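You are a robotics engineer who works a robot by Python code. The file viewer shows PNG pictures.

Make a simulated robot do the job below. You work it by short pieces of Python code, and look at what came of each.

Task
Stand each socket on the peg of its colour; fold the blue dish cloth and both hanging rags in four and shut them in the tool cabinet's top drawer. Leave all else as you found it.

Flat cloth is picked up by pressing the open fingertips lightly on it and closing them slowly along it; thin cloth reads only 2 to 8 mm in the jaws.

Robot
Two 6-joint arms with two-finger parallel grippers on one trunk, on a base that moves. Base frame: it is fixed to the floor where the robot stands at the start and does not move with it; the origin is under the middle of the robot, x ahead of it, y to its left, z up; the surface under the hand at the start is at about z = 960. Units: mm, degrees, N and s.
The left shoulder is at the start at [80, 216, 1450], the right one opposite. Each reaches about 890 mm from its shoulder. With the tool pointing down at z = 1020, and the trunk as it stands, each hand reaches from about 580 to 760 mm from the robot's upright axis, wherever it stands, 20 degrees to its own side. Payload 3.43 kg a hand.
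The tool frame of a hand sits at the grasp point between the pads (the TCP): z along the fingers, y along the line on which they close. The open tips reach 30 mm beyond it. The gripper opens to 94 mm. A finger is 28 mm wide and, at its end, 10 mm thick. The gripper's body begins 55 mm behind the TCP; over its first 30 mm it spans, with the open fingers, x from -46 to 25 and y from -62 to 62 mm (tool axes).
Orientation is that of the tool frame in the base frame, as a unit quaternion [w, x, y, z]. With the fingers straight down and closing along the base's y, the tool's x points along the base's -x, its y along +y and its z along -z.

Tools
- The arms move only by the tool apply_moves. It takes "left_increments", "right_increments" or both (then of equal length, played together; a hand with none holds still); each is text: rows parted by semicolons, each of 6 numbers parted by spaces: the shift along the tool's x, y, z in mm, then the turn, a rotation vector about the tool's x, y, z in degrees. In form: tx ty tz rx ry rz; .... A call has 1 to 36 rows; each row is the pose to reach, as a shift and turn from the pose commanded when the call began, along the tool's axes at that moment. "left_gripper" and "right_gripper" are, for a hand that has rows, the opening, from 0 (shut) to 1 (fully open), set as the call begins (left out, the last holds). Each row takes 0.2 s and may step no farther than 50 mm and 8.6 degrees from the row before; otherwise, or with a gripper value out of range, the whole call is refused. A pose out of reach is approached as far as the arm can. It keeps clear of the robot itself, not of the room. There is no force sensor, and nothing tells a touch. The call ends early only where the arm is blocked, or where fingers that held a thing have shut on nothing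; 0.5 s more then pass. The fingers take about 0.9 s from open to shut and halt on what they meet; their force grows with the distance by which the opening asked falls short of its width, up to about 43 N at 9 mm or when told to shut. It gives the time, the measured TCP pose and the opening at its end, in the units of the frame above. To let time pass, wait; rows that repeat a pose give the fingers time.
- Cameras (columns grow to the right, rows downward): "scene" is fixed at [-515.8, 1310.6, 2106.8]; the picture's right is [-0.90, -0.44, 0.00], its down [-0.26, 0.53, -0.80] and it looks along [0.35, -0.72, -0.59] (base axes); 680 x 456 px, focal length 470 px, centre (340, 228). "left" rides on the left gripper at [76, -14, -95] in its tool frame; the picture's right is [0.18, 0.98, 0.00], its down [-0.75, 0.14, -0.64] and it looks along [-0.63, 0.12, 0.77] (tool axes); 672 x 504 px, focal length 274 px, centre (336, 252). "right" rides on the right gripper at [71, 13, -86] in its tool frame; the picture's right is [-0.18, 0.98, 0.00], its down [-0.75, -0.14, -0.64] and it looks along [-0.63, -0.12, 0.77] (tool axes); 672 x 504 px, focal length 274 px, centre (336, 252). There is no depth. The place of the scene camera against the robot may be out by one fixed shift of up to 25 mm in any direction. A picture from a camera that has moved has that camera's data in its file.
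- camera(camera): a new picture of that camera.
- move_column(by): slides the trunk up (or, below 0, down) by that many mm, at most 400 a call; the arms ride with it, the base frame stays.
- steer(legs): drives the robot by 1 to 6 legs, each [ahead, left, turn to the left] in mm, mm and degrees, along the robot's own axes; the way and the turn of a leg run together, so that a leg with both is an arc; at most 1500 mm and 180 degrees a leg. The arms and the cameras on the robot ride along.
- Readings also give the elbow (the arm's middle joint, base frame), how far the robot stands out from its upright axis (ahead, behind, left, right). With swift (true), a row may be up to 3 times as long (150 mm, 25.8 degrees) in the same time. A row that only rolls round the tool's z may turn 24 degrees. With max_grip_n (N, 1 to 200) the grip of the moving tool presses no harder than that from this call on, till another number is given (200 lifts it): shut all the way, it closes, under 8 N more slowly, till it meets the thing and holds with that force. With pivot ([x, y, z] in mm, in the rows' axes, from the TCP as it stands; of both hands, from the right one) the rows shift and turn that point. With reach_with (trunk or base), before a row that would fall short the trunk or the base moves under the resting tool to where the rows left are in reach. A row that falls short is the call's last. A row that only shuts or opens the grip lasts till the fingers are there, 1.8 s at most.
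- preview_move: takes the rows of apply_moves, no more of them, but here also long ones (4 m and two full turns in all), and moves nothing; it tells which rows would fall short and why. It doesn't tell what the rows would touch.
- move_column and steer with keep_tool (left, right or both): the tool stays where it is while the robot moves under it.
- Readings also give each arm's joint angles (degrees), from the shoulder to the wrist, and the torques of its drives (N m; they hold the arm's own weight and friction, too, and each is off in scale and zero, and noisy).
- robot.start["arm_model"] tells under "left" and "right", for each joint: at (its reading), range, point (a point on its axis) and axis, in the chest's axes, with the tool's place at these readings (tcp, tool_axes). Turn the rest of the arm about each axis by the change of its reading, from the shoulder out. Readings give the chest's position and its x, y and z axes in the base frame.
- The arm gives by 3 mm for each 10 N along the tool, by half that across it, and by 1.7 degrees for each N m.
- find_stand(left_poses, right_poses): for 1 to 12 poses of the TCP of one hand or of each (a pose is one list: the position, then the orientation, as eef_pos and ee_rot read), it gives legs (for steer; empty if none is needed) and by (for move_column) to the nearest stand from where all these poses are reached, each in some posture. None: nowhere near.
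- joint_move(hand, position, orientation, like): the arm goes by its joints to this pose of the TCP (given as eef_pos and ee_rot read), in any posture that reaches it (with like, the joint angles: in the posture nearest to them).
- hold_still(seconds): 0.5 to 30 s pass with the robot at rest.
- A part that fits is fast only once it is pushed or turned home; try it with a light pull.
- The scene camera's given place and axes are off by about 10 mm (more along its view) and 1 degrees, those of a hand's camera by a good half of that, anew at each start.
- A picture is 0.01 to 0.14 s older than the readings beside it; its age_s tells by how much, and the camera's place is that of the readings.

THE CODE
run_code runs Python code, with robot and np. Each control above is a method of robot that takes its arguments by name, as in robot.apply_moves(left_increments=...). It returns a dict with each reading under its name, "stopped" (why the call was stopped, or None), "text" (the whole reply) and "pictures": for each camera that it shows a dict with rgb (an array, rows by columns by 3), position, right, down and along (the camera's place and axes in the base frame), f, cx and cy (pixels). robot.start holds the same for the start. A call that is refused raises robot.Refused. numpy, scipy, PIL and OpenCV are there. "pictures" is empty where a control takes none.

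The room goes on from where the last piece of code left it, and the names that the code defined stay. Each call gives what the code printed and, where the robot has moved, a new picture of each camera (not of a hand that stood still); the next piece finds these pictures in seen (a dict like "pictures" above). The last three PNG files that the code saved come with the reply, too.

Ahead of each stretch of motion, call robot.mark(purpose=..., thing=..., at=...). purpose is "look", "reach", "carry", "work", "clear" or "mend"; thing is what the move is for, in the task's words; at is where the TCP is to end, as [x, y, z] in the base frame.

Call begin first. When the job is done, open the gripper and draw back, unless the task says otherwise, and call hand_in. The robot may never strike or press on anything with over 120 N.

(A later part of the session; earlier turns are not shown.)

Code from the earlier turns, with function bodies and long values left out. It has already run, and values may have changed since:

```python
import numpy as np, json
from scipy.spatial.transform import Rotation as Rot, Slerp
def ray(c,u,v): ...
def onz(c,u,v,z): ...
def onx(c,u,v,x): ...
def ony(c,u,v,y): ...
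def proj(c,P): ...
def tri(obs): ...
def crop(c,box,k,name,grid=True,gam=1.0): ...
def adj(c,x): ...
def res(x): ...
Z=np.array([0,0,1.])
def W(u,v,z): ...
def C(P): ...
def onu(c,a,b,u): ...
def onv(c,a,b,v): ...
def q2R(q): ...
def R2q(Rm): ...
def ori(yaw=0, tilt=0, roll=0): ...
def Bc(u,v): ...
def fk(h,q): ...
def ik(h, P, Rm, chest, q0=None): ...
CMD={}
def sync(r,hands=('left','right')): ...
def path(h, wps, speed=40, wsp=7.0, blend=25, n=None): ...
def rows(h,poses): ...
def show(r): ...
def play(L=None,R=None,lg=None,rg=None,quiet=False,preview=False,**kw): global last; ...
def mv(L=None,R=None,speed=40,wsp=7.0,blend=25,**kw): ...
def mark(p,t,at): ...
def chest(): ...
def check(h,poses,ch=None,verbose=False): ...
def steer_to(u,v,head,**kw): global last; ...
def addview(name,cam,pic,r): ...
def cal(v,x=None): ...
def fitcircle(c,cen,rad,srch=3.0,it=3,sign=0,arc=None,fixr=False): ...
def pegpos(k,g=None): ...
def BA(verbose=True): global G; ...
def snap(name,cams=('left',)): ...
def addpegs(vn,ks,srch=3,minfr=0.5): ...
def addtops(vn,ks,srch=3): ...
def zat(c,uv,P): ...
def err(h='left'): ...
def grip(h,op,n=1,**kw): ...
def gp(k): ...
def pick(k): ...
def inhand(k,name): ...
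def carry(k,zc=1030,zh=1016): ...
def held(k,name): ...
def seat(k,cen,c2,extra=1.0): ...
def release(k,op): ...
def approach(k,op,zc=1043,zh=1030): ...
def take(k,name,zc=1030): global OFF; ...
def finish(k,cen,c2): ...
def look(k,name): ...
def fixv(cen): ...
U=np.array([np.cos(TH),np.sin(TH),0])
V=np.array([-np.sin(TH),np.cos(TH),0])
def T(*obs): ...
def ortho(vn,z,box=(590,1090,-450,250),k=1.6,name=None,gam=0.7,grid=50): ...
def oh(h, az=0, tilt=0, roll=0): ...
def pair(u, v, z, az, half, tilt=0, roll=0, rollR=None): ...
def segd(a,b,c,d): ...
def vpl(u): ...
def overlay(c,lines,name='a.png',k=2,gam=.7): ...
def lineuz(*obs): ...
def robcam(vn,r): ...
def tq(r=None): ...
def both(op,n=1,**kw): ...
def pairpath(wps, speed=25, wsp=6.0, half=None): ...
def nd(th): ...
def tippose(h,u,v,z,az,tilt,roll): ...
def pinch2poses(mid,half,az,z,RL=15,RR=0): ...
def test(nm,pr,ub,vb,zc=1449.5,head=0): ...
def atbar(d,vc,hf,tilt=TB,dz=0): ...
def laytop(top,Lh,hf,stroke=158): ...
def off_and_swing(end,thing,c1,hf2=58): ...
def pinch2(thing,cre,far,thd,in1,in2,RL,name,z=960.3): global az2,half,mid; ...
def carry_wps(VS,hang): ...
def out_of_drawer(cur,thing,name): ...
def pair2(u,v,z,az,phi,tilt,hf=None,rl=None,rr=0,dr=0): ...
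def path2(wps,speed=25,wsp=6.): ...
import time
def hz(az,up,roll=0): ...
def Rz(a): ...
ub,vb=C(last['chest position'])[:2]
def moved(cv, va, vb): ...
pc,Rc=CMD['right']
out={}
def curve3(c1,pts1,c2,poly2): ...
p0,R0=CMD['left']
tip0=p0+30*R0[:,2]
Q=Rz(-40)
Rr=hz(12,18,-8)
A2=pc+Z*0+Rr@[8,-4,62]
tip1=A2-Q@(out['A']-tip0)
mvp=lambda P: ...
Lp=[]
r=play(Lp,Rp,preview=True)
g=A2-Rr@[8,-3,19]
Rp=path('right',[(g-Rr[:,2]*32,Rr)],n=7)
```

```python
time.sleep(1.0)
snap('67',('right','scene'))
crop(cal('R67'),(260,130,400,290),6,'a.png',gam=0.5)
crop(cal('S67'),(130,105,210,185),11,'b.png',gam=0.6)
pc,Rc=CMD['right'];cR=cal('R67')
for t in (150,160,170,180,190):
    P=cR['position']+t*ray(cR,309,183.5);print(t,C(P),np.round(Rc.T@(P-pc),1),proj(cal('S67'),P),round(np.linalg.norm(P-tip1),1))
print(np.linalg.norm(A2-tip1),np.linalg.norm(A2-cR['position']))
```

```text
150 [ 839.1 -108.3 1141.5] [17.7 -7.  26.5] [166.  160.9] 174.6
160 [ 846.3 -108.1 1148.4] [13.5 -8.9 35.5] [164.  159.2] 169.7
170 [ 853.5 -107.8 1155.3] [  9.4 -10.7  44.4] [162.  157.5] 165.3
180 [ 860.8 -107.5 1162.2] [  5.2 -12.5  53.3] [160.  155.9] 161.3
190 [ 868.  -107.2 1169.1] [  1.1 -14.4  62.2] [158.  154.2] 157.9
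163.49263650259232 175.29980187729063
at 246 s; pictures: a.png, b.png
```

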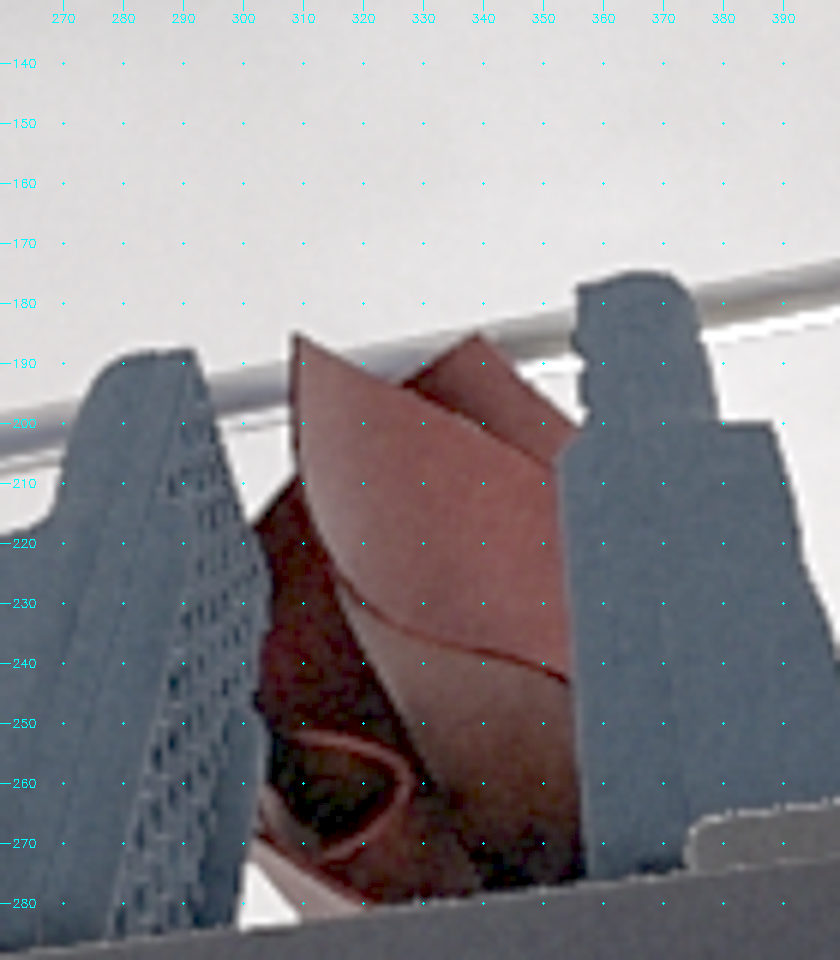

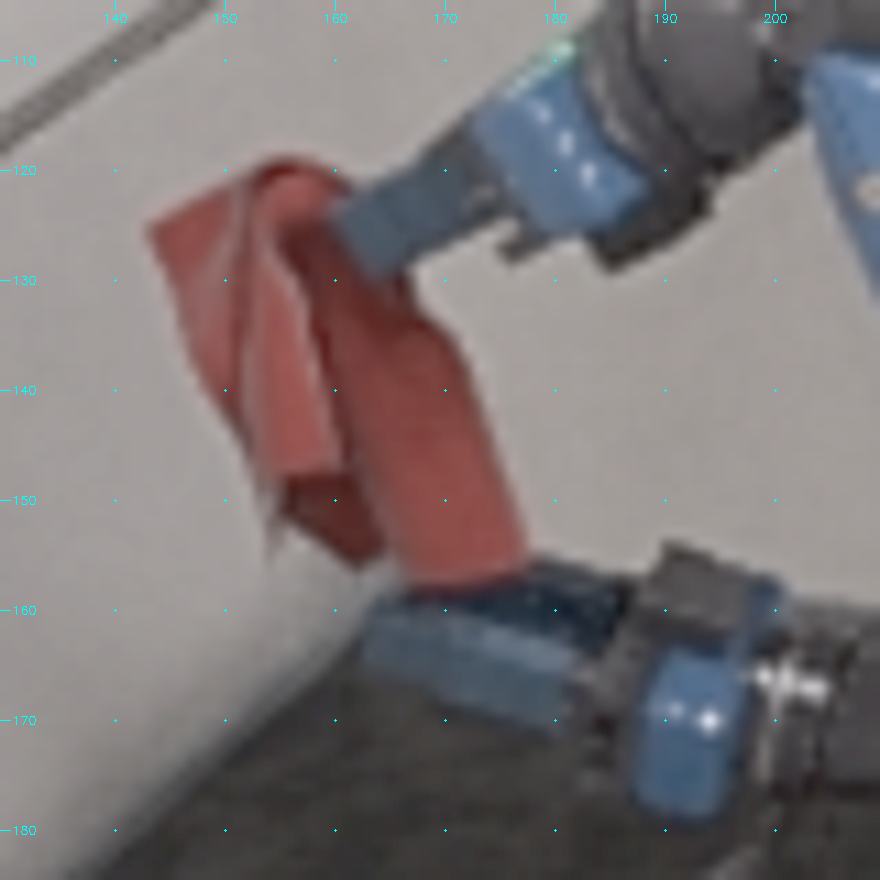

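```python
P,e=tri([(cR,309,185),(cal('S67'),162,156.4)]);a=Rc.T@(P-pc);print(a,e)
P,e=tri([(cR,339,185),(cal('S67'),154.5,155.7)]);print(Rc.T@(P-pc),e)
g=pc+Rc@[-2,-6,29]
mark('mend','red rag',g)
play(R=path('right',[(pc+Rc@[0,-5,14],Rc),(g,Rc)],n=3,blend=0))
snap('68a',('right',))
grip('right',0,max_grip_n=30)
snap('68',('right','scene'))
crop(cal('R68a'),(260,130,400,290),6,'a.png',gam=0.5)
crop(cal('R68'),(260,130,400,290),6,'b.png',gam=0.5)
crop(cal('S68'),(130,105,210,185),11,'c.png',gam=0.6)
```

```text
[  6.6 -12.3  46. ] [array([-1.2,  1.9]), array([-0.2,  0.3])]
[-5.3  5.8 68.7] [array([ 1.2, -1.9]), array([ 0.2, -0.3])]
l uvz [ 774.1  -83.3 1324.4] err [-0.3 -1.1  0.3] [0.1 0.1 0.3] open 3.1 q [-28.1, 32.1, 0.0, 118.6, -23.0, -91.3, -167.2]
r uvz [ 835.5 -104.6 1159.9] err [ 0.8  0.8 -0.7] [ 0.2 -0.  -0.3] open 33.6 q [-22.5, 15.0, 0.0, 79.4, -143.3, -17.4, 133.3]
t 246.8 stopped None chest [ 150.  -100.1 1449.6] 12.9
l uvz [ 774.   -83.4 1324.5] err [-0.4 -1.2  0.4] [0.1 0.1 0.3] open 3.1 q [-28.1, 32.1, 0.0, 118.6, -23.0, -91.3, -167.2]
r uvz [ 835.2 -105.1 1160.5] err [ 0.5  0.3 -0.1] [ 0.1 -0.  -0.2] open 5.5 q [-22.4, 14.9, 0.0, 79.6, -142.9, -17.2, 132.9]
t 248.5 stopped None chest [ 149.9 -100.2 1449.6] 12.9
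at 249 s; pictures: scene, right, a.png, b.png, c.png
```

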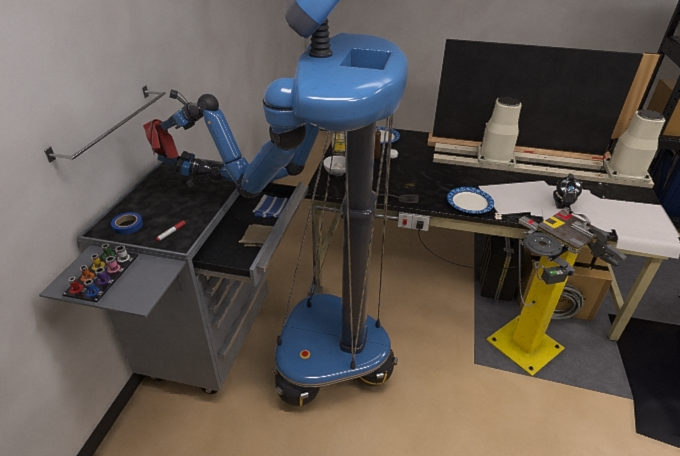

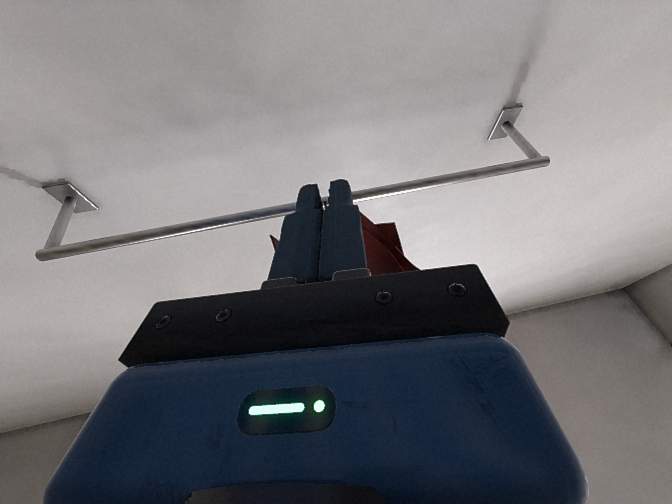

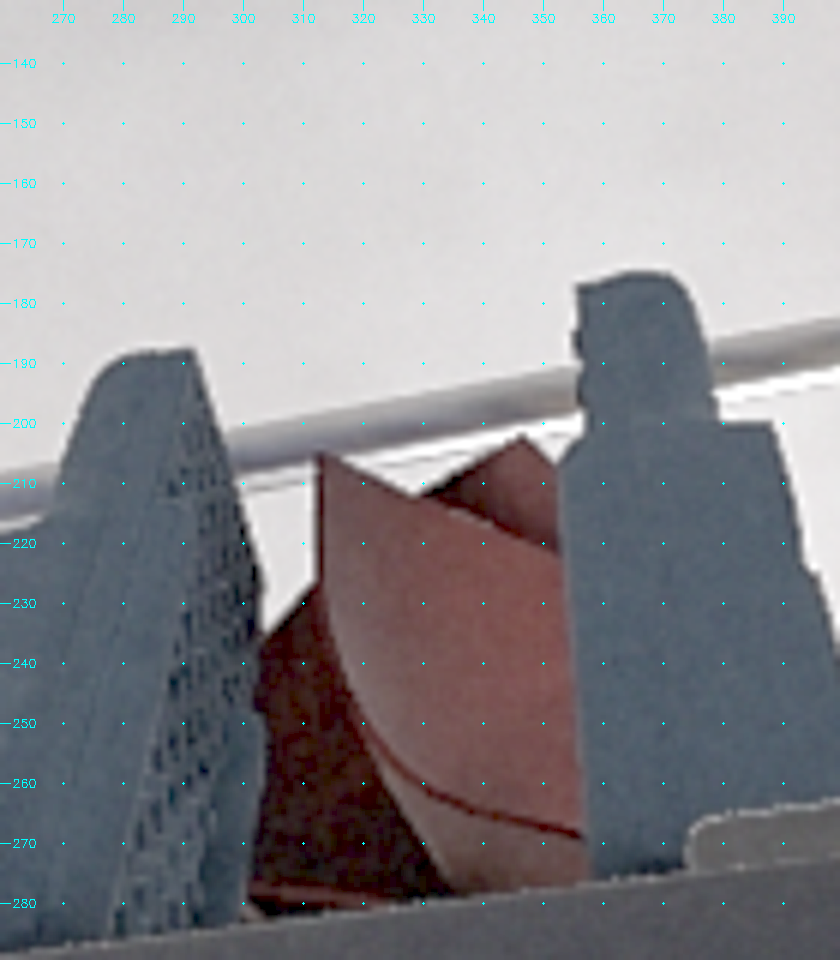

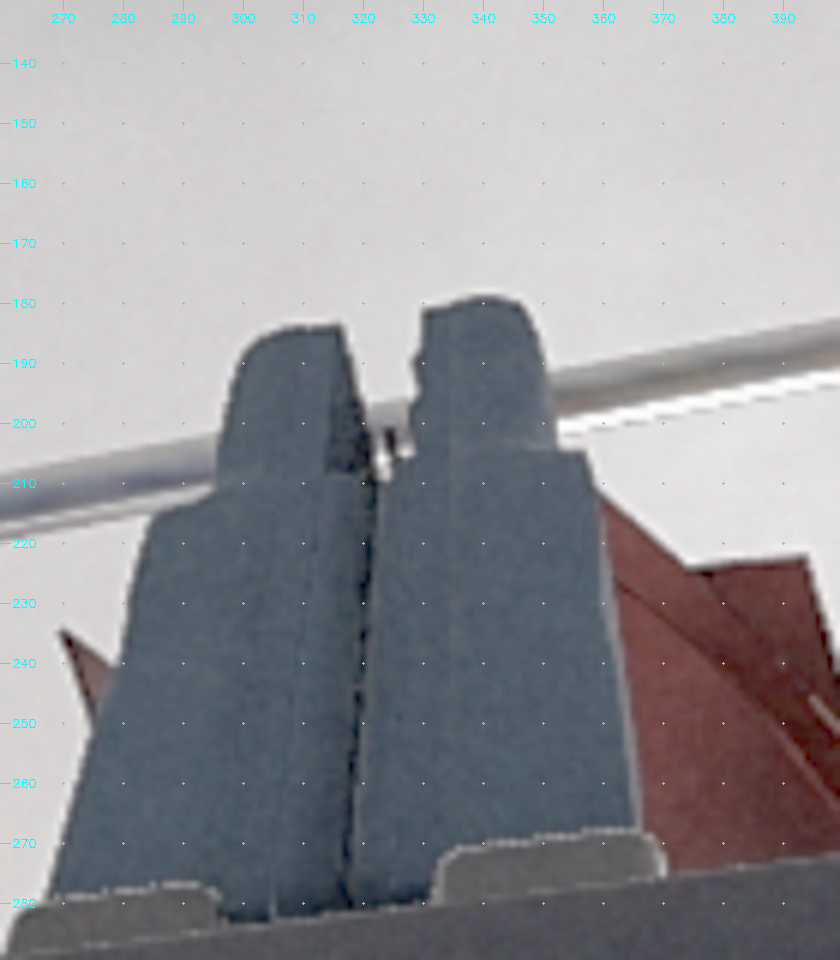

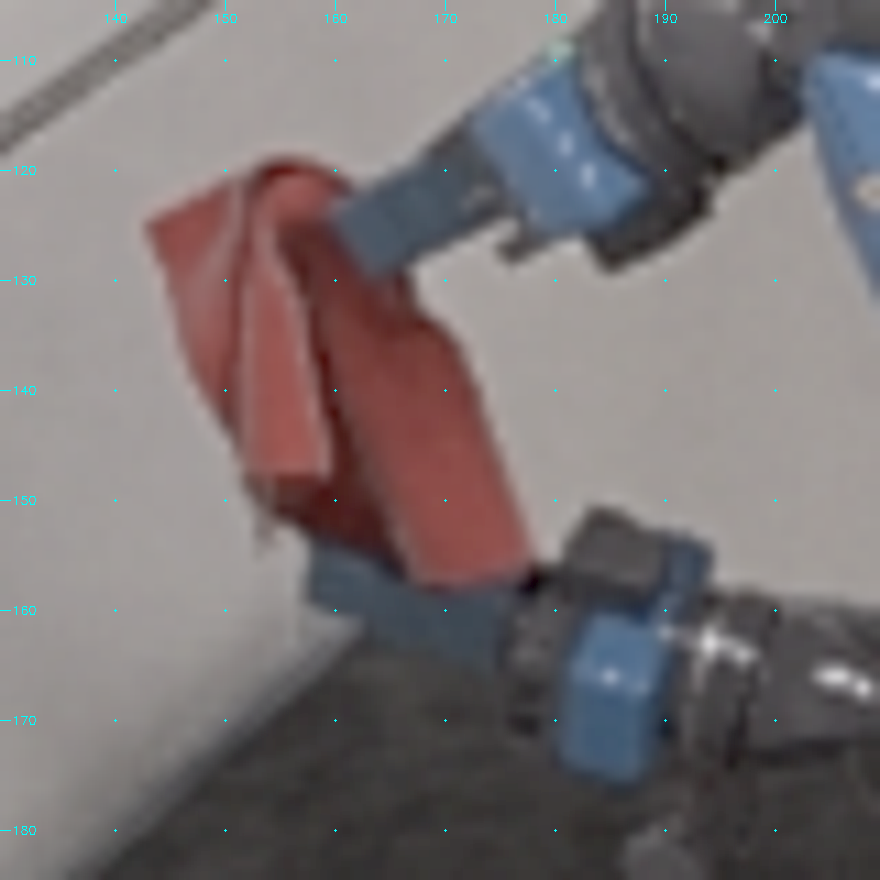

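```python
def tipP(h): return CMD[h][0]+30*CMD[h][1][:,2]
def tpath(h,wps,n):
    # wps: (tip, R) list; smooth path of the finger tips
    Ps=np.array([tipP(h)]+[w[0] for w in wps]);RR=Rot.from_matrix(np.array([CMD[h][1]]+[w[1] for w in wps]))
    d=[max(np.linalg.norm(Ps[i+1]-Ps[i])/40,np.degrees((RR[i].inv()*RR[i+1]).magnitude())/7.5,1e-3) for i in range(len(wps))]
    Tt=np.r_[0,np.cumsum(d)];n=n or int(np.ceil(Tt[-1]));ts=np.linspace(0,Tt[-1],n+1)
    X=np.array([[np.interp(t,Tt,Ps[:,j]) for j in range(3)] for t in ts])
    for _ in range(2):
        if n>2: X[1:-1]=0.25*X[:-2]+0.5*X[1:-1]+0.25*X[2:]
    Rs=Slerp(Tt,RR)(np.minimum(ts,Tt[-1])).as_matrix()
    return [(x-30*r_[:,2],r_) for x,r_ in zip(X[1:],Rs[1:])]
Rend=oh('right',8,56,0)
Rmid=Slerp([0,1],Rot.from_matrix([CMD['right'][1],Rend]))(0.5).as_matrix()
Rp=tpath('right',[(W(835,-170,1245),Rmid),(W(800,-185,1375),Rend)],15)
Lend=Rz(-14)@CMD['left'][1]@Rot.from_euler('z',-25,degrees=True).as_matrix()
print([np.round([x@U,x@V,x[2]],2) for x in Lend.T])
Lp=tpath('left',[(W(795,-35,1335),Lend)],15)
check('left',Lp);check('right',Rp)
for (a,ra),(b,rb) in zip(Lp,Rp): print(C(b+30*rb[:,2]),round(np.linalg.norm(a+30*ra[:,2]-b-30*rb[:,2])),round(segd(a,a-200*ra[:,2],b,b-200*rb[:,2])))
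for k in (4,8,11,14): test(str(k),{'left':Lp[k],'right':Rp[k]},ub,vb)
r=play(Lp,Rp,preview=True)
```

```text
[array([0.5, 0.3, 0.8]), array([-0.1, -0.9,  0.4]), array([ 0.8, -0.2, -0.5])]
left n 15 worst 0.0 min [ -26.9   31.9    0.   119.3  -20.8  -96.3 -166.7] max [ -14.2   32.5    0.   125.8    1.8  -91.5 -155.3]
right n 15 worst 0.0 min [ -20.3   10.6    0.    86.5 -133.4 -109.1  -88. ] max [ -9.9  42.8   0.  123.7  14.1  -3.4 118.4]
[ 859.  -108.9 1179.9] 147 168
[ 855.3 -118.3 1189.9] 141 162
[ 851.6 -127.7 1199.9] 137 157
[ 847.9 -137.1 1209.9] 135 154
[ 844.2 -146.5 1220. ] 134 152
[ 840.5 -155.7 1230.2] 135 152
[ 836.6 -163.7 1241.6] 136 153
[ 832.5 -169.4 1255.3] 135 152
[ 828.  -172.8 1271.2] 134 149
[ 823.3 -175.  1288.3] 132 147
[ 818.7 -177.  1305.7] 133 147
[ 814. -179. 1323.] 136 149
[ 809.3 -181.  1340.3] 140 153
[ 804.7 -183.  1357.7] 147 159
[ 800. -185. 1375.] 155 167
4 | l e0 q[-23, 32, 122, -14, -93, -164] | r e0 q[-13, 11, 107, 14, -28, -47] | arms 205 rods 163 wrists [[594, -43, 1431], [623, -225, 1217]]
8 | l e0 q[-20, 32, 124, -8, -95, -161] | r e0 q[-10, 18, 120, 10, -63, -62] | arms 193 rods 201 wrists [[595, -16, 1438], [613, -248, 1329]]
11 | l e0 q[-17, 32, 125, -3, -96, -158] | r e0 q[-12, 30, 124, 3, -88, -73] | arms 187 rods 257 wrists [[595, 3, 1442], [609, -236, 1422]]
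14 | l e0 q[-14, 33, 126, 2, -96, -155] | r e0 q[-15, 43, 122, -7, -109, -88] | arms 198 rods 268 wrists [[596, 23, 1445], [607, -212, 1506]]
right hand would fall short: row 2, 3, 4, 5, 6, 7, 8, 9, 10 (row 2: the arm can't take that pose from this posture; short by 6.0 mm and 2.0 degrees; another posture of the arm reaches the last pose; with reach_with the robot looks for a place from which the rows are in reach)
at 249 s; pictures: scene
```

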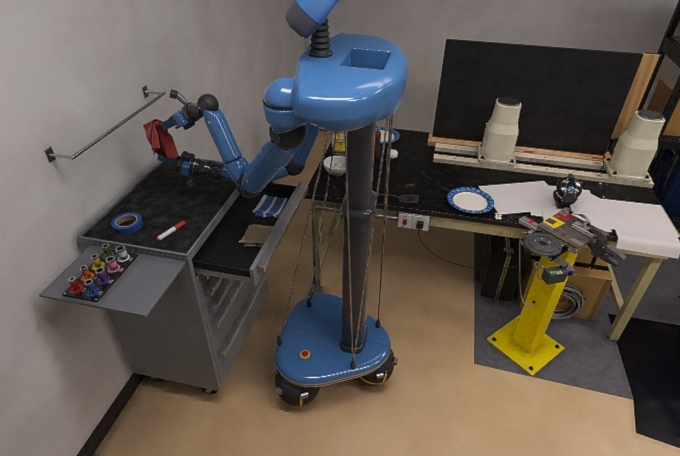

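```python
def rollof(Rm):
    z=Rm[:,2];az=np.degrees(np.arctan2(z@V,z@U));up=np.degrees(np.arcsin(z[2]));return az,up,Rot.from_matrix(hz(az,up).T@Rm).as_rotvec(degrees=True)[2]
print(rollof(Rend),rollof(CMD['right'][1]),rollof(CMD['left'][1]))
Rp=tpath('right',[(W(858,-108,1178),hz(4,-3,-16)),(W(835,-165,1250),hz(5,-18,-50)),(W(800,-185,1375),Rend)],17)
Lp=tpath('left',[(W(795,-35,1335),Lend)],17)
check('right',Rp[:7],verbose=True)
print([round(np.linalg.norm(a+30*ra[:,2]-b-30*rb[:,2])) for (a,ra),(b,rb) in zip(Lp,Rp)])
for k in (4,8,11,14): test(str(k),{'left':Lp[k],'right':Rp[k]},ub,vb)
r=play(Lp,Rp,preview=True)
```

```text
(np.float64(7.999999999999996), np.float64(-34.0), np.float64(-89.99999999999999)) (np.float64(12.000000000000004), np.float64(18.0), np.float64(-8.000000000000005)) (np.float64(-2.177314698867758), np.float64(-27.992099893115125), np.float64(179.52917573944916))
[ 832.6 -106.8 1165.5] [ -23.1   13.7    0.    85.5 -105.4  -13.2   93.1] 0.0 elbow [ 342.  -267.9 1106.6] wrist [ 635.6 -142.2 1121.1]
[ 830.8 -108.2 1170.4] [-24.1  13.5   0.   90.2 -68.6 -17.   53.9] 0.0 elbow [ 339.7 -266.7 1106. ] wrist [ 629.4 -137.2 1145.3]
[ 829.  -109.9 1176.2] [-25.   13.9   0.   94.2 -50.7 -24.8  33.5] 0.0 elbow [ 341.2 -264.  1106.9] wrist [ 625.2 -131.5 1170.2]
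[ 826.8 -113.7 1184.4] [-25.5  14.7   0.   97.8 -41.7 -33.2  21.4] 0.0 elbow [ 345.1 -260.8 1108.7] wrist [ 622.7 -128.3 1196.2]
[ 823.8 -121.5 1194.9] [-24.3  14.7   0.  101.4 -33.5 -37.    7.6] 0.0 elbow [ 346.1 -263.2 1108.6] wrist [ 620.6 -138.7 1215.3]
[ 820.3 -130.9 1207.7] [-23.1  15.    0.  105.2 -26.8 -42.   -4.7] 0.0 elbow [ 348.7 -265.1 1109.3] wrist [ 618.3 -149.8 1236.9]
[ 816.7 -140.5 1221. ] [-21.9  15.6   0.  108.6 -21.9 -47.6 -15.2] 0.0 elbow [ 353.5 -266.1 1110.8] wrist [ 616.3 -160.3 1259.2]
right n 7 worst 0.0 min [ -25.5   13.5    0.    85.5 -105.4  -47.6  -15.2] max [-21.9  15.6   0.  108.6 -21.9 -13.2  93.1]
[154, 154, 153, 150, 146, 141, 137, 135, 135, 134, 133, 131, 132, 135, 140, 147, 155]
4 | l e0 q[-24, 32, 121, -15, -93, -164] | r e0 q[-24, 15, 101, -34, -37, 8] | arms 180 rods 161 wrists [[594, -47, 1430], [621, -139, 1215]]
8 | l e0 q[-21, 32, 123, -10, -94, -162] | r e0 q[-20, 18, 114, -16, -60, -33] | arms 161 rods 184 wrists [[594, -23, 1436], [613, -177, 1304]]
11 | l e0 q[-18, 32, 124, -5, -95, -159] | r e0 q[-17, 25, 120, -10, -78, -56] | arms 164 rods 222 wrists [[595, -6, 1440], [609, -198, 1377]]
14 | l e0 q[-16, 32, 125, -1, -96, -157] | r e0 q[-16, 35, 123, -6, -97, -75] | arms 180 rods 264 wrists [[595, 11, 1443], [607, -209, 1455]]
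every row is in reach
at 249 s; pictures: scene
```

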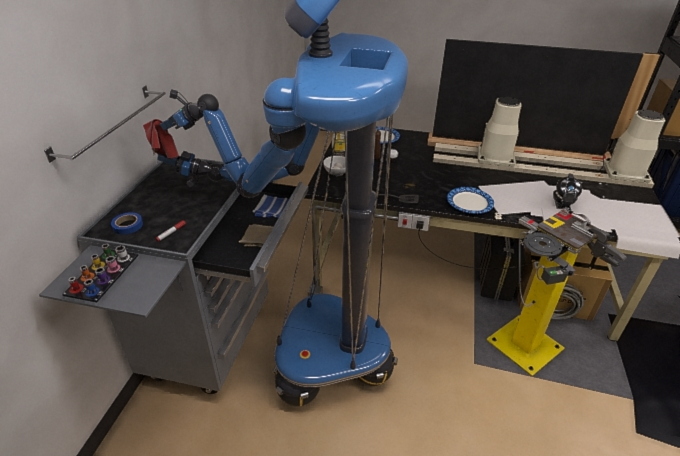

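```python
mark('mend','red rag',Rp[-1][0]);play(Lp,Rp,rg=0,max_grip_n=200)
snap('69',('left','right','scene'))
crop(cal('S69'),(110,70,230,190),8,'a.png',gam=0.6)
```

```text
l uvz [ 768.9  -30.2 1351. ] err [-0.7 -2.6  1.9] [-0.3 -0.3 -0.4] open 3.6 q [-14.5, 32.6, 0.0, 126.0, 1.9, -96.1, -155.1]
r uvz [ 775.  -187.5 1391.7] err [-0.4  1.  -0.1] [-0.2 -0.1 -0.1] open 5.3 q [-15.6, 42.8, 0.0, 122.3, -6.9, -109.2, -88.2]
t 252.8 stopped None chest [ 149.9 -100.1 1449.6] 12.9
at 255 s; pictures: scene, right, left, a.png
```

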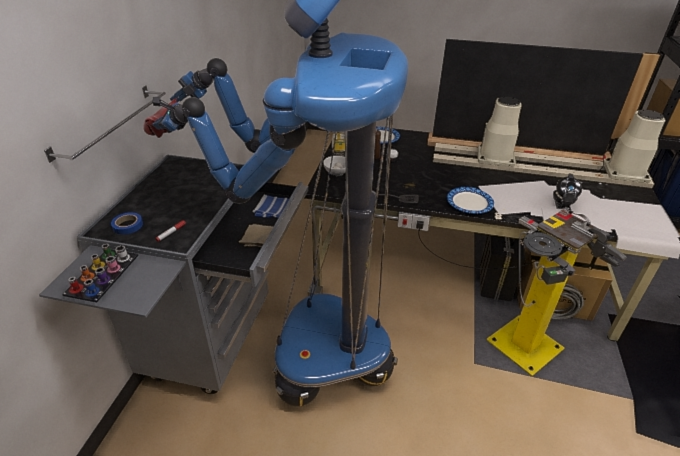

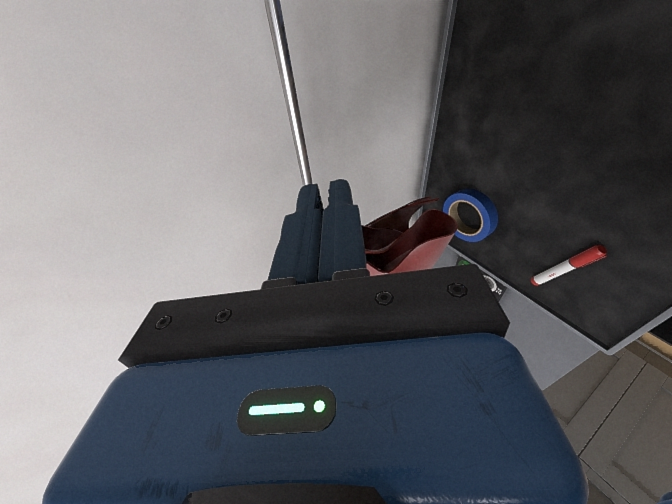

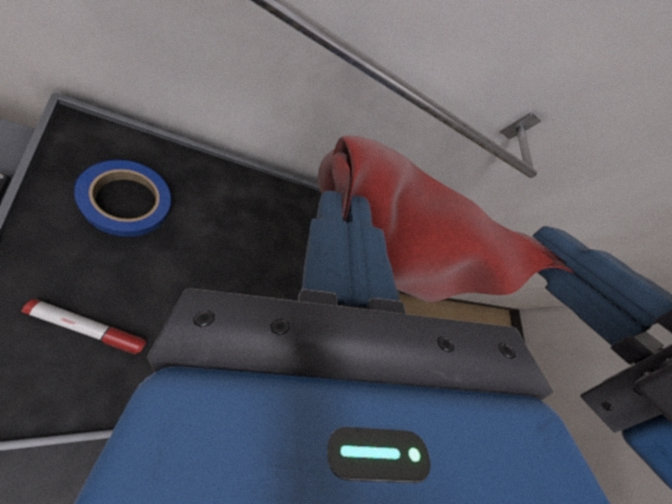

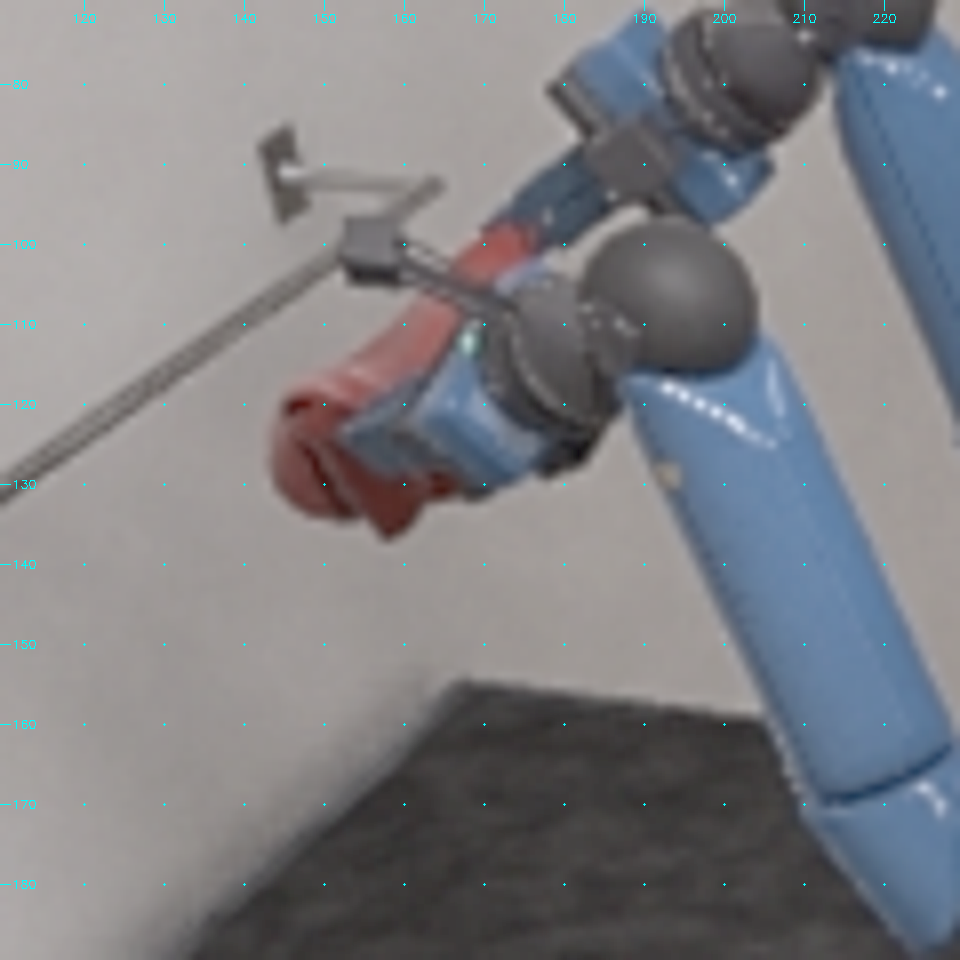

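```python
print(rollof(CMD['left'][1]))
Lp=tpath('left',[(W(745,5,1300),hz(-22,-25,125)),(W(700,-10,1200),hz(-34,-12,62)),(W(690,-60,1135),hz(-46,0,0))],21)
check('left',Lp)
for k in (4,8,14,20): test(str(k),{'left':Lp[k],'right':CMD['right']},ub,vb)
r=play(Lp,preview=True);assert 'every row' in r['text']
mark('mend','red rag',Lp[-1][0])
grip('left',44,quiet=True,max_grip_n=200)
play(Lp)
snap('70',('left','right','scene'))
crop(cal('S70'),(120,80,230,210),8,'a.png',gam=0.6)
```

```text
(np.float64(-16.177314698867754), np.float64(-27.992099893115125), np.float64(154.52917573944916))
left n 21 worst 0.0 min [ -12.2   -8.8    0.   114.2    5.1  -96.  -148.8] max [  1.   29.5   0.  136.8  74.9 -46.8 -68.5]
4 | l e0 q[-4, 17, 137, 18, -89, -125] | r e0 q[-15, 43, 122, -7, -109, -88] | arms 274 rods 218 wrists [[544, 91, 1382], [607, -212, 1506]]
8 | l e0 q[-1, 5, 136, 30, -74, -105] | r e0 q[-15, 43, 122, -7, -109, -88] | arms 301 rods 178 wrists [[527, 112, 1314], [607, -212, 1506]]
14 | l e0 q[1, -6, 128, 50, -56, -84] | r e0 q[-15, 43, 122, -7, -109, -88] | arms 306 rods 157 wrists [[517, 121, 1220], [607, -212, 1506]]
20 | l e0 q[-1, -9, 114, 75, -47, -69] | r e0 q[-15, 43, 122, -7, -109, -88] | arms 300 rods 156 wrists [[527, 109, 1135], [607, -212, 1506]]
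every row is in reach
l uvz [ 669.   -39.5 1134.9] err [-0.2 -1.1 -0.1] [-0.1 -0.  -0. ] open 43.4 q [-1.5, -8.8, 0.0, 114.2, 75.0, -46.5, -68.6]
r uvz [ 774.7 -188.5 1391.2] err [-0.7 -0.  -0.6] [-0.1 -0.3 -0.3] open 5.3 q [-15.5, 42.6, 0.0, 122.5, -7.0, -109.1, -87.9]
t 263.2 stopped None chest [ 149.9 -100.2 1449.6] 12.9
at 265 s; pictures: scene, left, a.png
```

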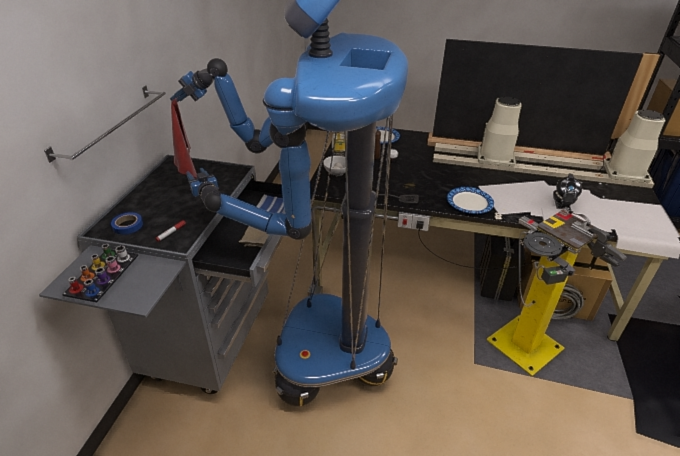

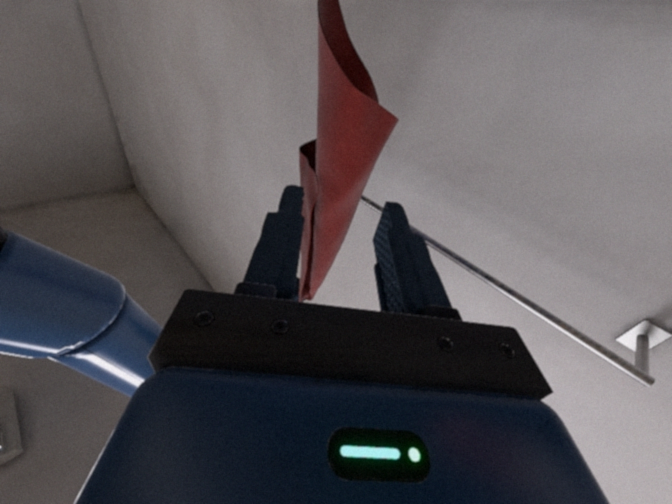

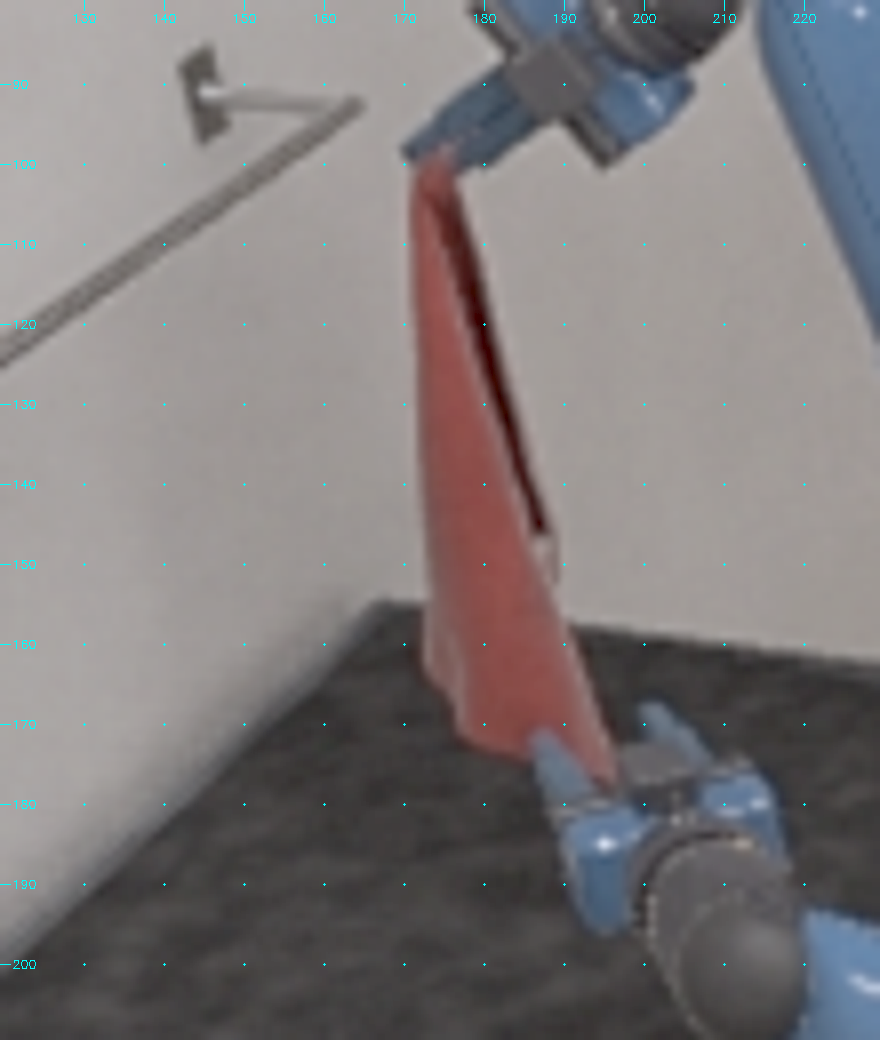

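```python
time.sleep(1.0)
snap('71',('left','right','scene'))
crop(cal('L71'),(260,0,440,310),3.5,'a.png',gam=0.55)
crop(cal('R71'),(280,120,520,320),4,'b.png',gam=0.6)
crop(cal('S71'),(160,135,220,195),15,'c.png',gam=0.6)
```

```text
Traceback (most recent call last):
  File "code104", line 4, in <module>
    crop(cal('L71'),(260,0,440,310),3.5,'a.png',gam=0.55)
    ~~~~^^^^^^^^^^^^^^^^^^^^^^^^^^^^^^^^^^^^^^^^^^^^^^^^^
  File "code2", line 28, in crop
    a=np.array(Image.fromarray(rgb).crop(box).resize(((x1-x0)*k,(y1-y0)*k),Image.BICUBIC))
               ~~~~~~~~~~~~~~~~~~~~~~~~~~~~~~~~~~~~~^^^^^^^^^^^^^^^^^^^^^^^^^^^^^^^^^^^^^
TypeError: 'float' object cannot be interpreted as an integer
at 266 s; pictures: none, as the robot has not moved
```

```python
crop(cal('L71'),(260,0,440,310),4,'a.png',gam=0.55)
crop(cal('R71'),(280,120,520,320),4,'b.png',gam=0.6)
crop(cal('S71'),(160,135,220,195),15,'c.png',gam=0.6)
```

```text
at 266 s; pictures: a.png, b.png, c.png
```

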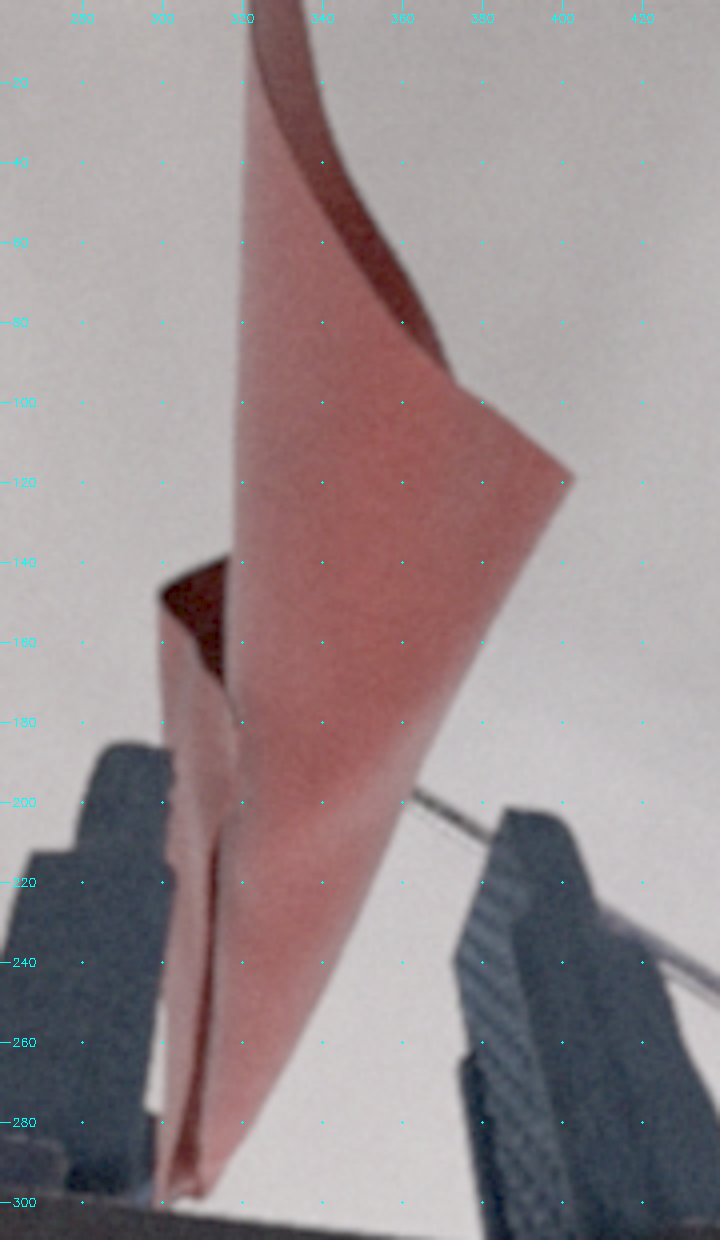

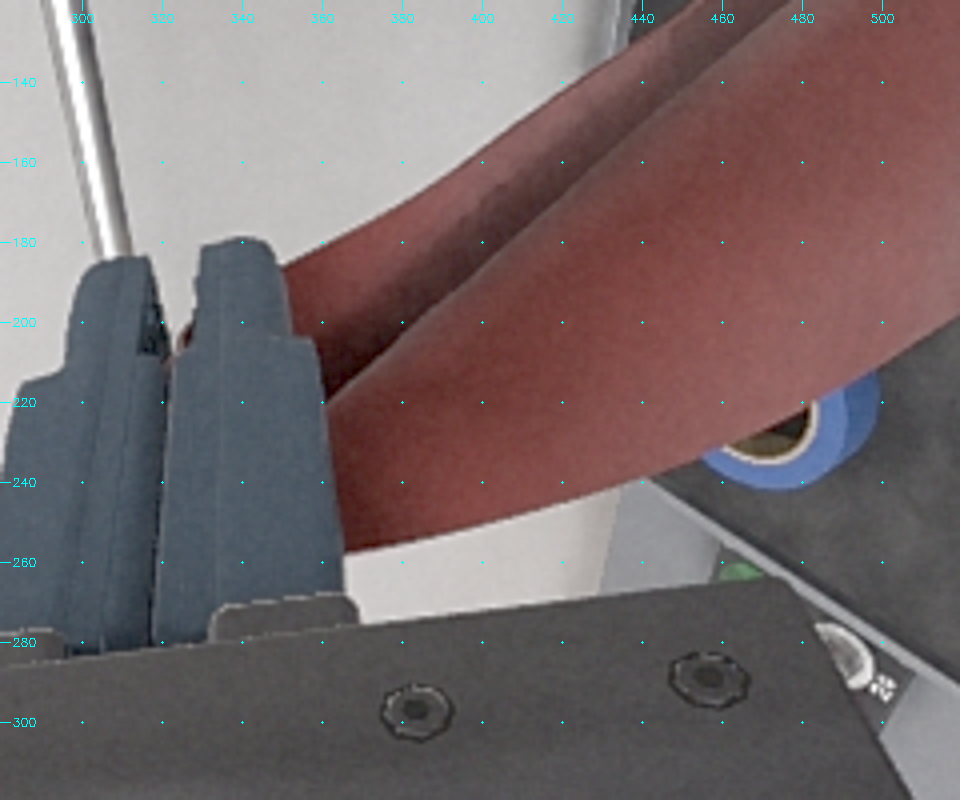

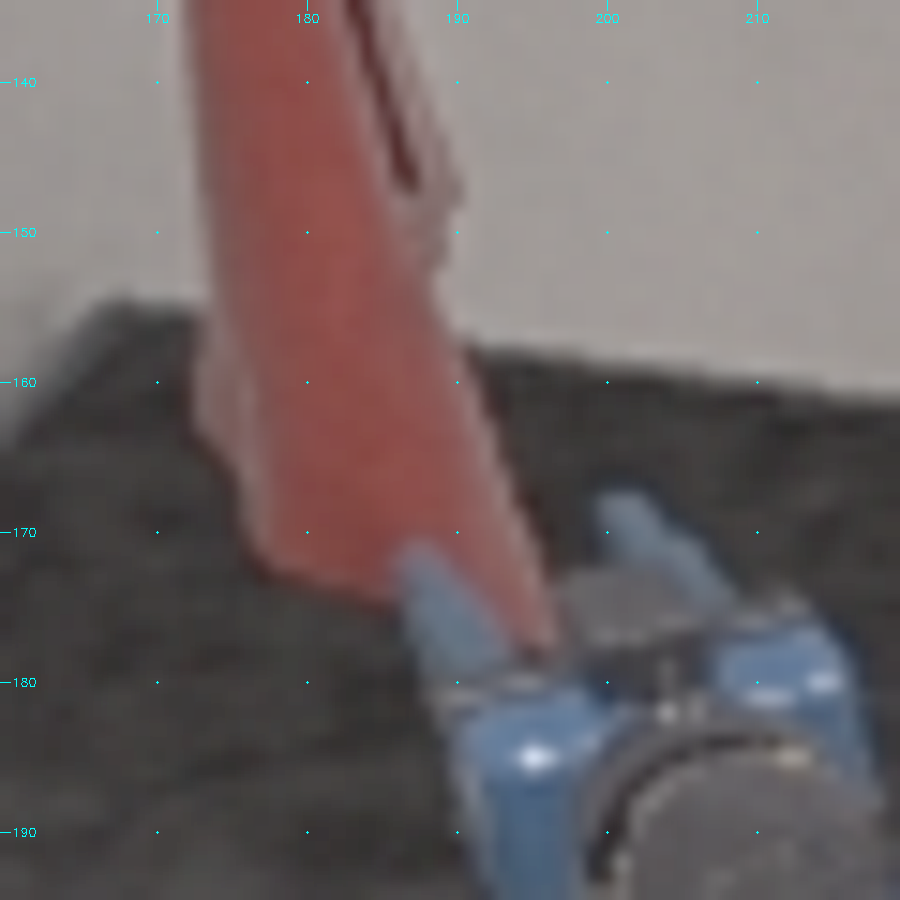

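```python
crop(cal('R71'),(420,0,672,260),4,'b.png',gam=0.6)
cL=cal('L71');tR=tipP('right')
for t in range(200,340,20):
    P=cL['position']+t*ray(cL,403,119);print(t,C(P),'S',proj(cal('S71'),P),'R',proj(cal('R71'),P),round(np.linalg.norm(P-tR)))
for t in range(240,380,20):
    P=cL['position']+t*ray(cL,299,148);print(t,C(P),'S',proj(cal('S71'),P),'R',proj(cal('R71'),P),round(np.linalg.norm(P-tR)))
```

```text
200 [ 753.4  -79.5 1092.9] S [184.  177.3] R [578.4 199.6] 305
220 [ 770.3  -89.6 1096.8] S [181.2 174.7] R [564.6 186.7] 296
240 [ 787.1  -99.6 1100.7] S [178.5 172.2] R [550.9 173.9] 288
260 [ 803.9 -109.7 1104.6] S [175.8 169.6] R [537.4 161.2] 281
280 [ 820.8 -119.7 1108.5] S [173.1 167.1] R [524.  148.7] 275
300 [ 837.6 -129.8 1112.5] S [170.4 164.6] R [510.8 136.4] 271
320 [ 854.5 -139.8 1116.4] S [167.7 162.2] R [497.8 124.2] 268
240 [ 730.6 -151.1 1136.3] S [195.5 160.3] R [629.  160.1] 251
260 [ 742.7 -165.4 1143.2] S [194.1 156.8] R [618.3 140.7] 240
280 [ 754.8 -179.8 1150.1] S [192.7 153.4] R [607.1 120.2] 229
300 [ 767.  -194.1 1156.9] S [191.4 150. ] R [595.4  98.7] 221
320 [ 779.1 -208.4 1163.8] S [190.  146.7] R [583.   76.1] 214
340 [ 791.2 -222.8 1170.7] S [188.7 143.3] R [570.   52.4] 208
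360 [ 803.4 -237.1 1177.5] S [187.4 140. ] R [556.2  27.3] 204
at 266 s; pictures: b.png
```

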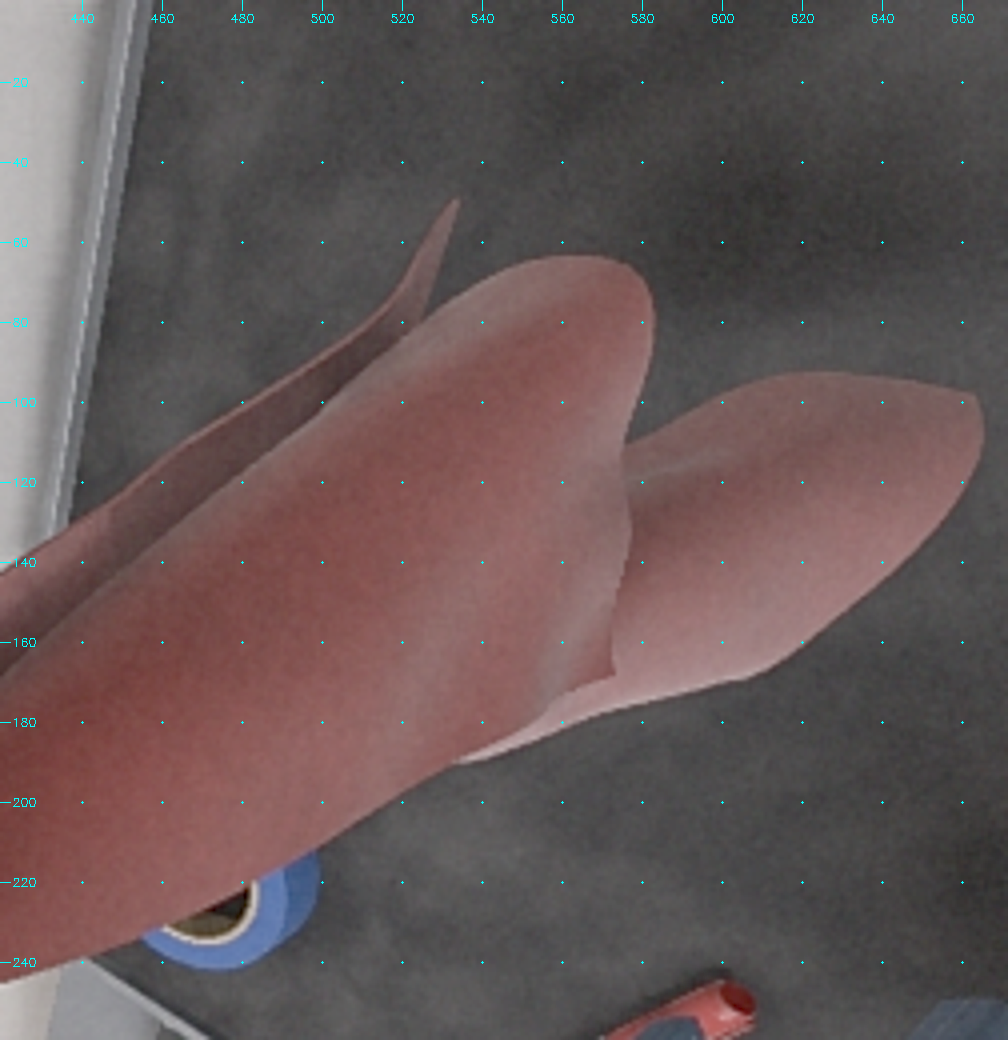

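```python
G0=CMD['right'][0]+CMD['right'][1]@[-14,0,18];print('exit',C(G0))
def TT(nm,*o):
    p,e=T(*o);print(nm,p,e,'dist',round(np.linalg.norm(W(*p)-G0)),{k:np.round(proj(cal(k+NM),W(*p))).tolist() for k in 'LRS'});return W(*p)
NM='71'
K=TT('K',('L71',403,119),('S71',177.5,172))
TT('fold4',('L71',322,18),('S71',196.3,178))
TT('fold1',('L71',299,148),('R71',583,76))
TT('B?',('L71',316,172),('R71',572,168))
TT('B?',('S71',187,147),('R71',572,168))
TT('fold3',('L71',372,93),('S71',173,163))
cR=cal('R71')
for px in ((572,168),(534,49),(662,98)):
  for t in range(220,460,40):
    P=cR['position']+t*ray(cR,*px);print(px,t,C(P),'S',proj(cal('S71'),P),'L',proj(cL,P),round(np.linalg.norm(P-G0)))
```

```text
exit [ 788.2 -172.5 1381.7]
K [ 791.4 -101.  1101. ] [ 1.6 -0.5  0.2 -0.2] dist 290 {'L': [405.0, 118.0], 'R': [547.0, 171.0], 'S': [178.0, 172.0]}
fold4 [ 738.7 -147.7 1052.9] [ 3.  -0.5  0.4 -0.2] dist 333 {'L': [325.0, 18.0], 'R': [658.0, 129.0], 'S': [197.0, 178.0]}
fold1 [ 779.1 -208.5 1163.8] [-0. -0. -0.  0.] dist 221 {'L': [299.0, 148.0], 'R': [583.0, 76.0], 'S': [190.0, 147.0]}
B? [ 754.1 -147.5 1162.4] [ 2.9  2.7  4.9 -2.9] dist 223 {'L': [319.0, 175.0], 'R': [577.0, 165.0], 'S': [189.0, 154.0]}
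B? [ 754.2 -155.2 1190.2] [ 1.3  0.4 -9.1  0.8] dist 195 {'L': [310.0, 197.0], 'R': [563.0, 169.0], 'S': [188.0, 147.0]}
fold3 [ 846.8 -173.4 1099.6] [ 6.2 -1.7  1.2 -0.9] dist 288 {'L': [378.0, 91.0], 'R': [525.0, 88.0], 'S': [174.0, 162.0]}
(572, 168) 220 [ 735.2 -185.  1243.9] S [193.7 132.7] L [274.5 230.9] 148
(572, 168) 260 [ 744.1 -167.5 1209.1] S [191.2 142.2] L [292.9 210.1] 178
(572, 168) 300 [ 753.1 -149.9 1174.2] S [188.7 151.6] L [314.7 185.5] 212
(572, 168) 340 [ 762.1 -132.4 1139.4] S [186.2 160.8] L [341.2 155.6] 247
(572, 168) 380 [ 771.  -114.9 1104.6] S [183.7 170. ] L [373.8 118.8] 284
(572, 168) 420 [ 780.   -97.4 1069.8] S [181.2 179.1] L [415.1  72.2] 321
(534, 49) 220 [ 781.3 -238.3 1241.9] S [189.6 126.5] L [280.6 198.1] 155
(534, 49) 260 [ 798.7 -230.5 1206.8] S [186.4 134.5] L [297.1 173.4] 185
(534, 49) 300 [ 816.  -222.7 1171.6] S [183.2 142.5] L [315.2 146.4] 218
(534, 49) 340 [ 833.4 -214.9 1136.4] S [180.2 150.3] L [335.  116.9] 253
(534, 49) 380 [ 850.8 -207.  1101.2] S [177.2 157.9] L [356.7  84.3] 289
(534, 49) 420 [ 868.1 -199.2 1066.1] S [174.2 165.5] L [380.8  48.3] 327
(662, 98) 220 [ 721.  -221.4 1226.7] S [201.7 133.2] L [245.5 205.4] 176
(662, 98) 260 [ 727.4 -210.5 1188.7] S [200.6 142.5] L [255.7 177.1] 206
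(662, 98) 300 [ 733.7 -199.6 1150.8] S [199.5 151.7] L [267.9 143.3] 239
(662, 98) 340 [ 740.1 -188.8 1112.8] S [198.4 160.7] L [282.8 102.1] 274
(662, 98) 380 [ 746.5 -177.9 1074.8] S [197.4 169.6] L [301.4  50.8] 310
(662, 98) 420 [ 752.9 -167.  1036.9] S [196.3 178.3] L [325.1 -14.6] 347
at 266 s; pictures: none, as the robot has not moved
```

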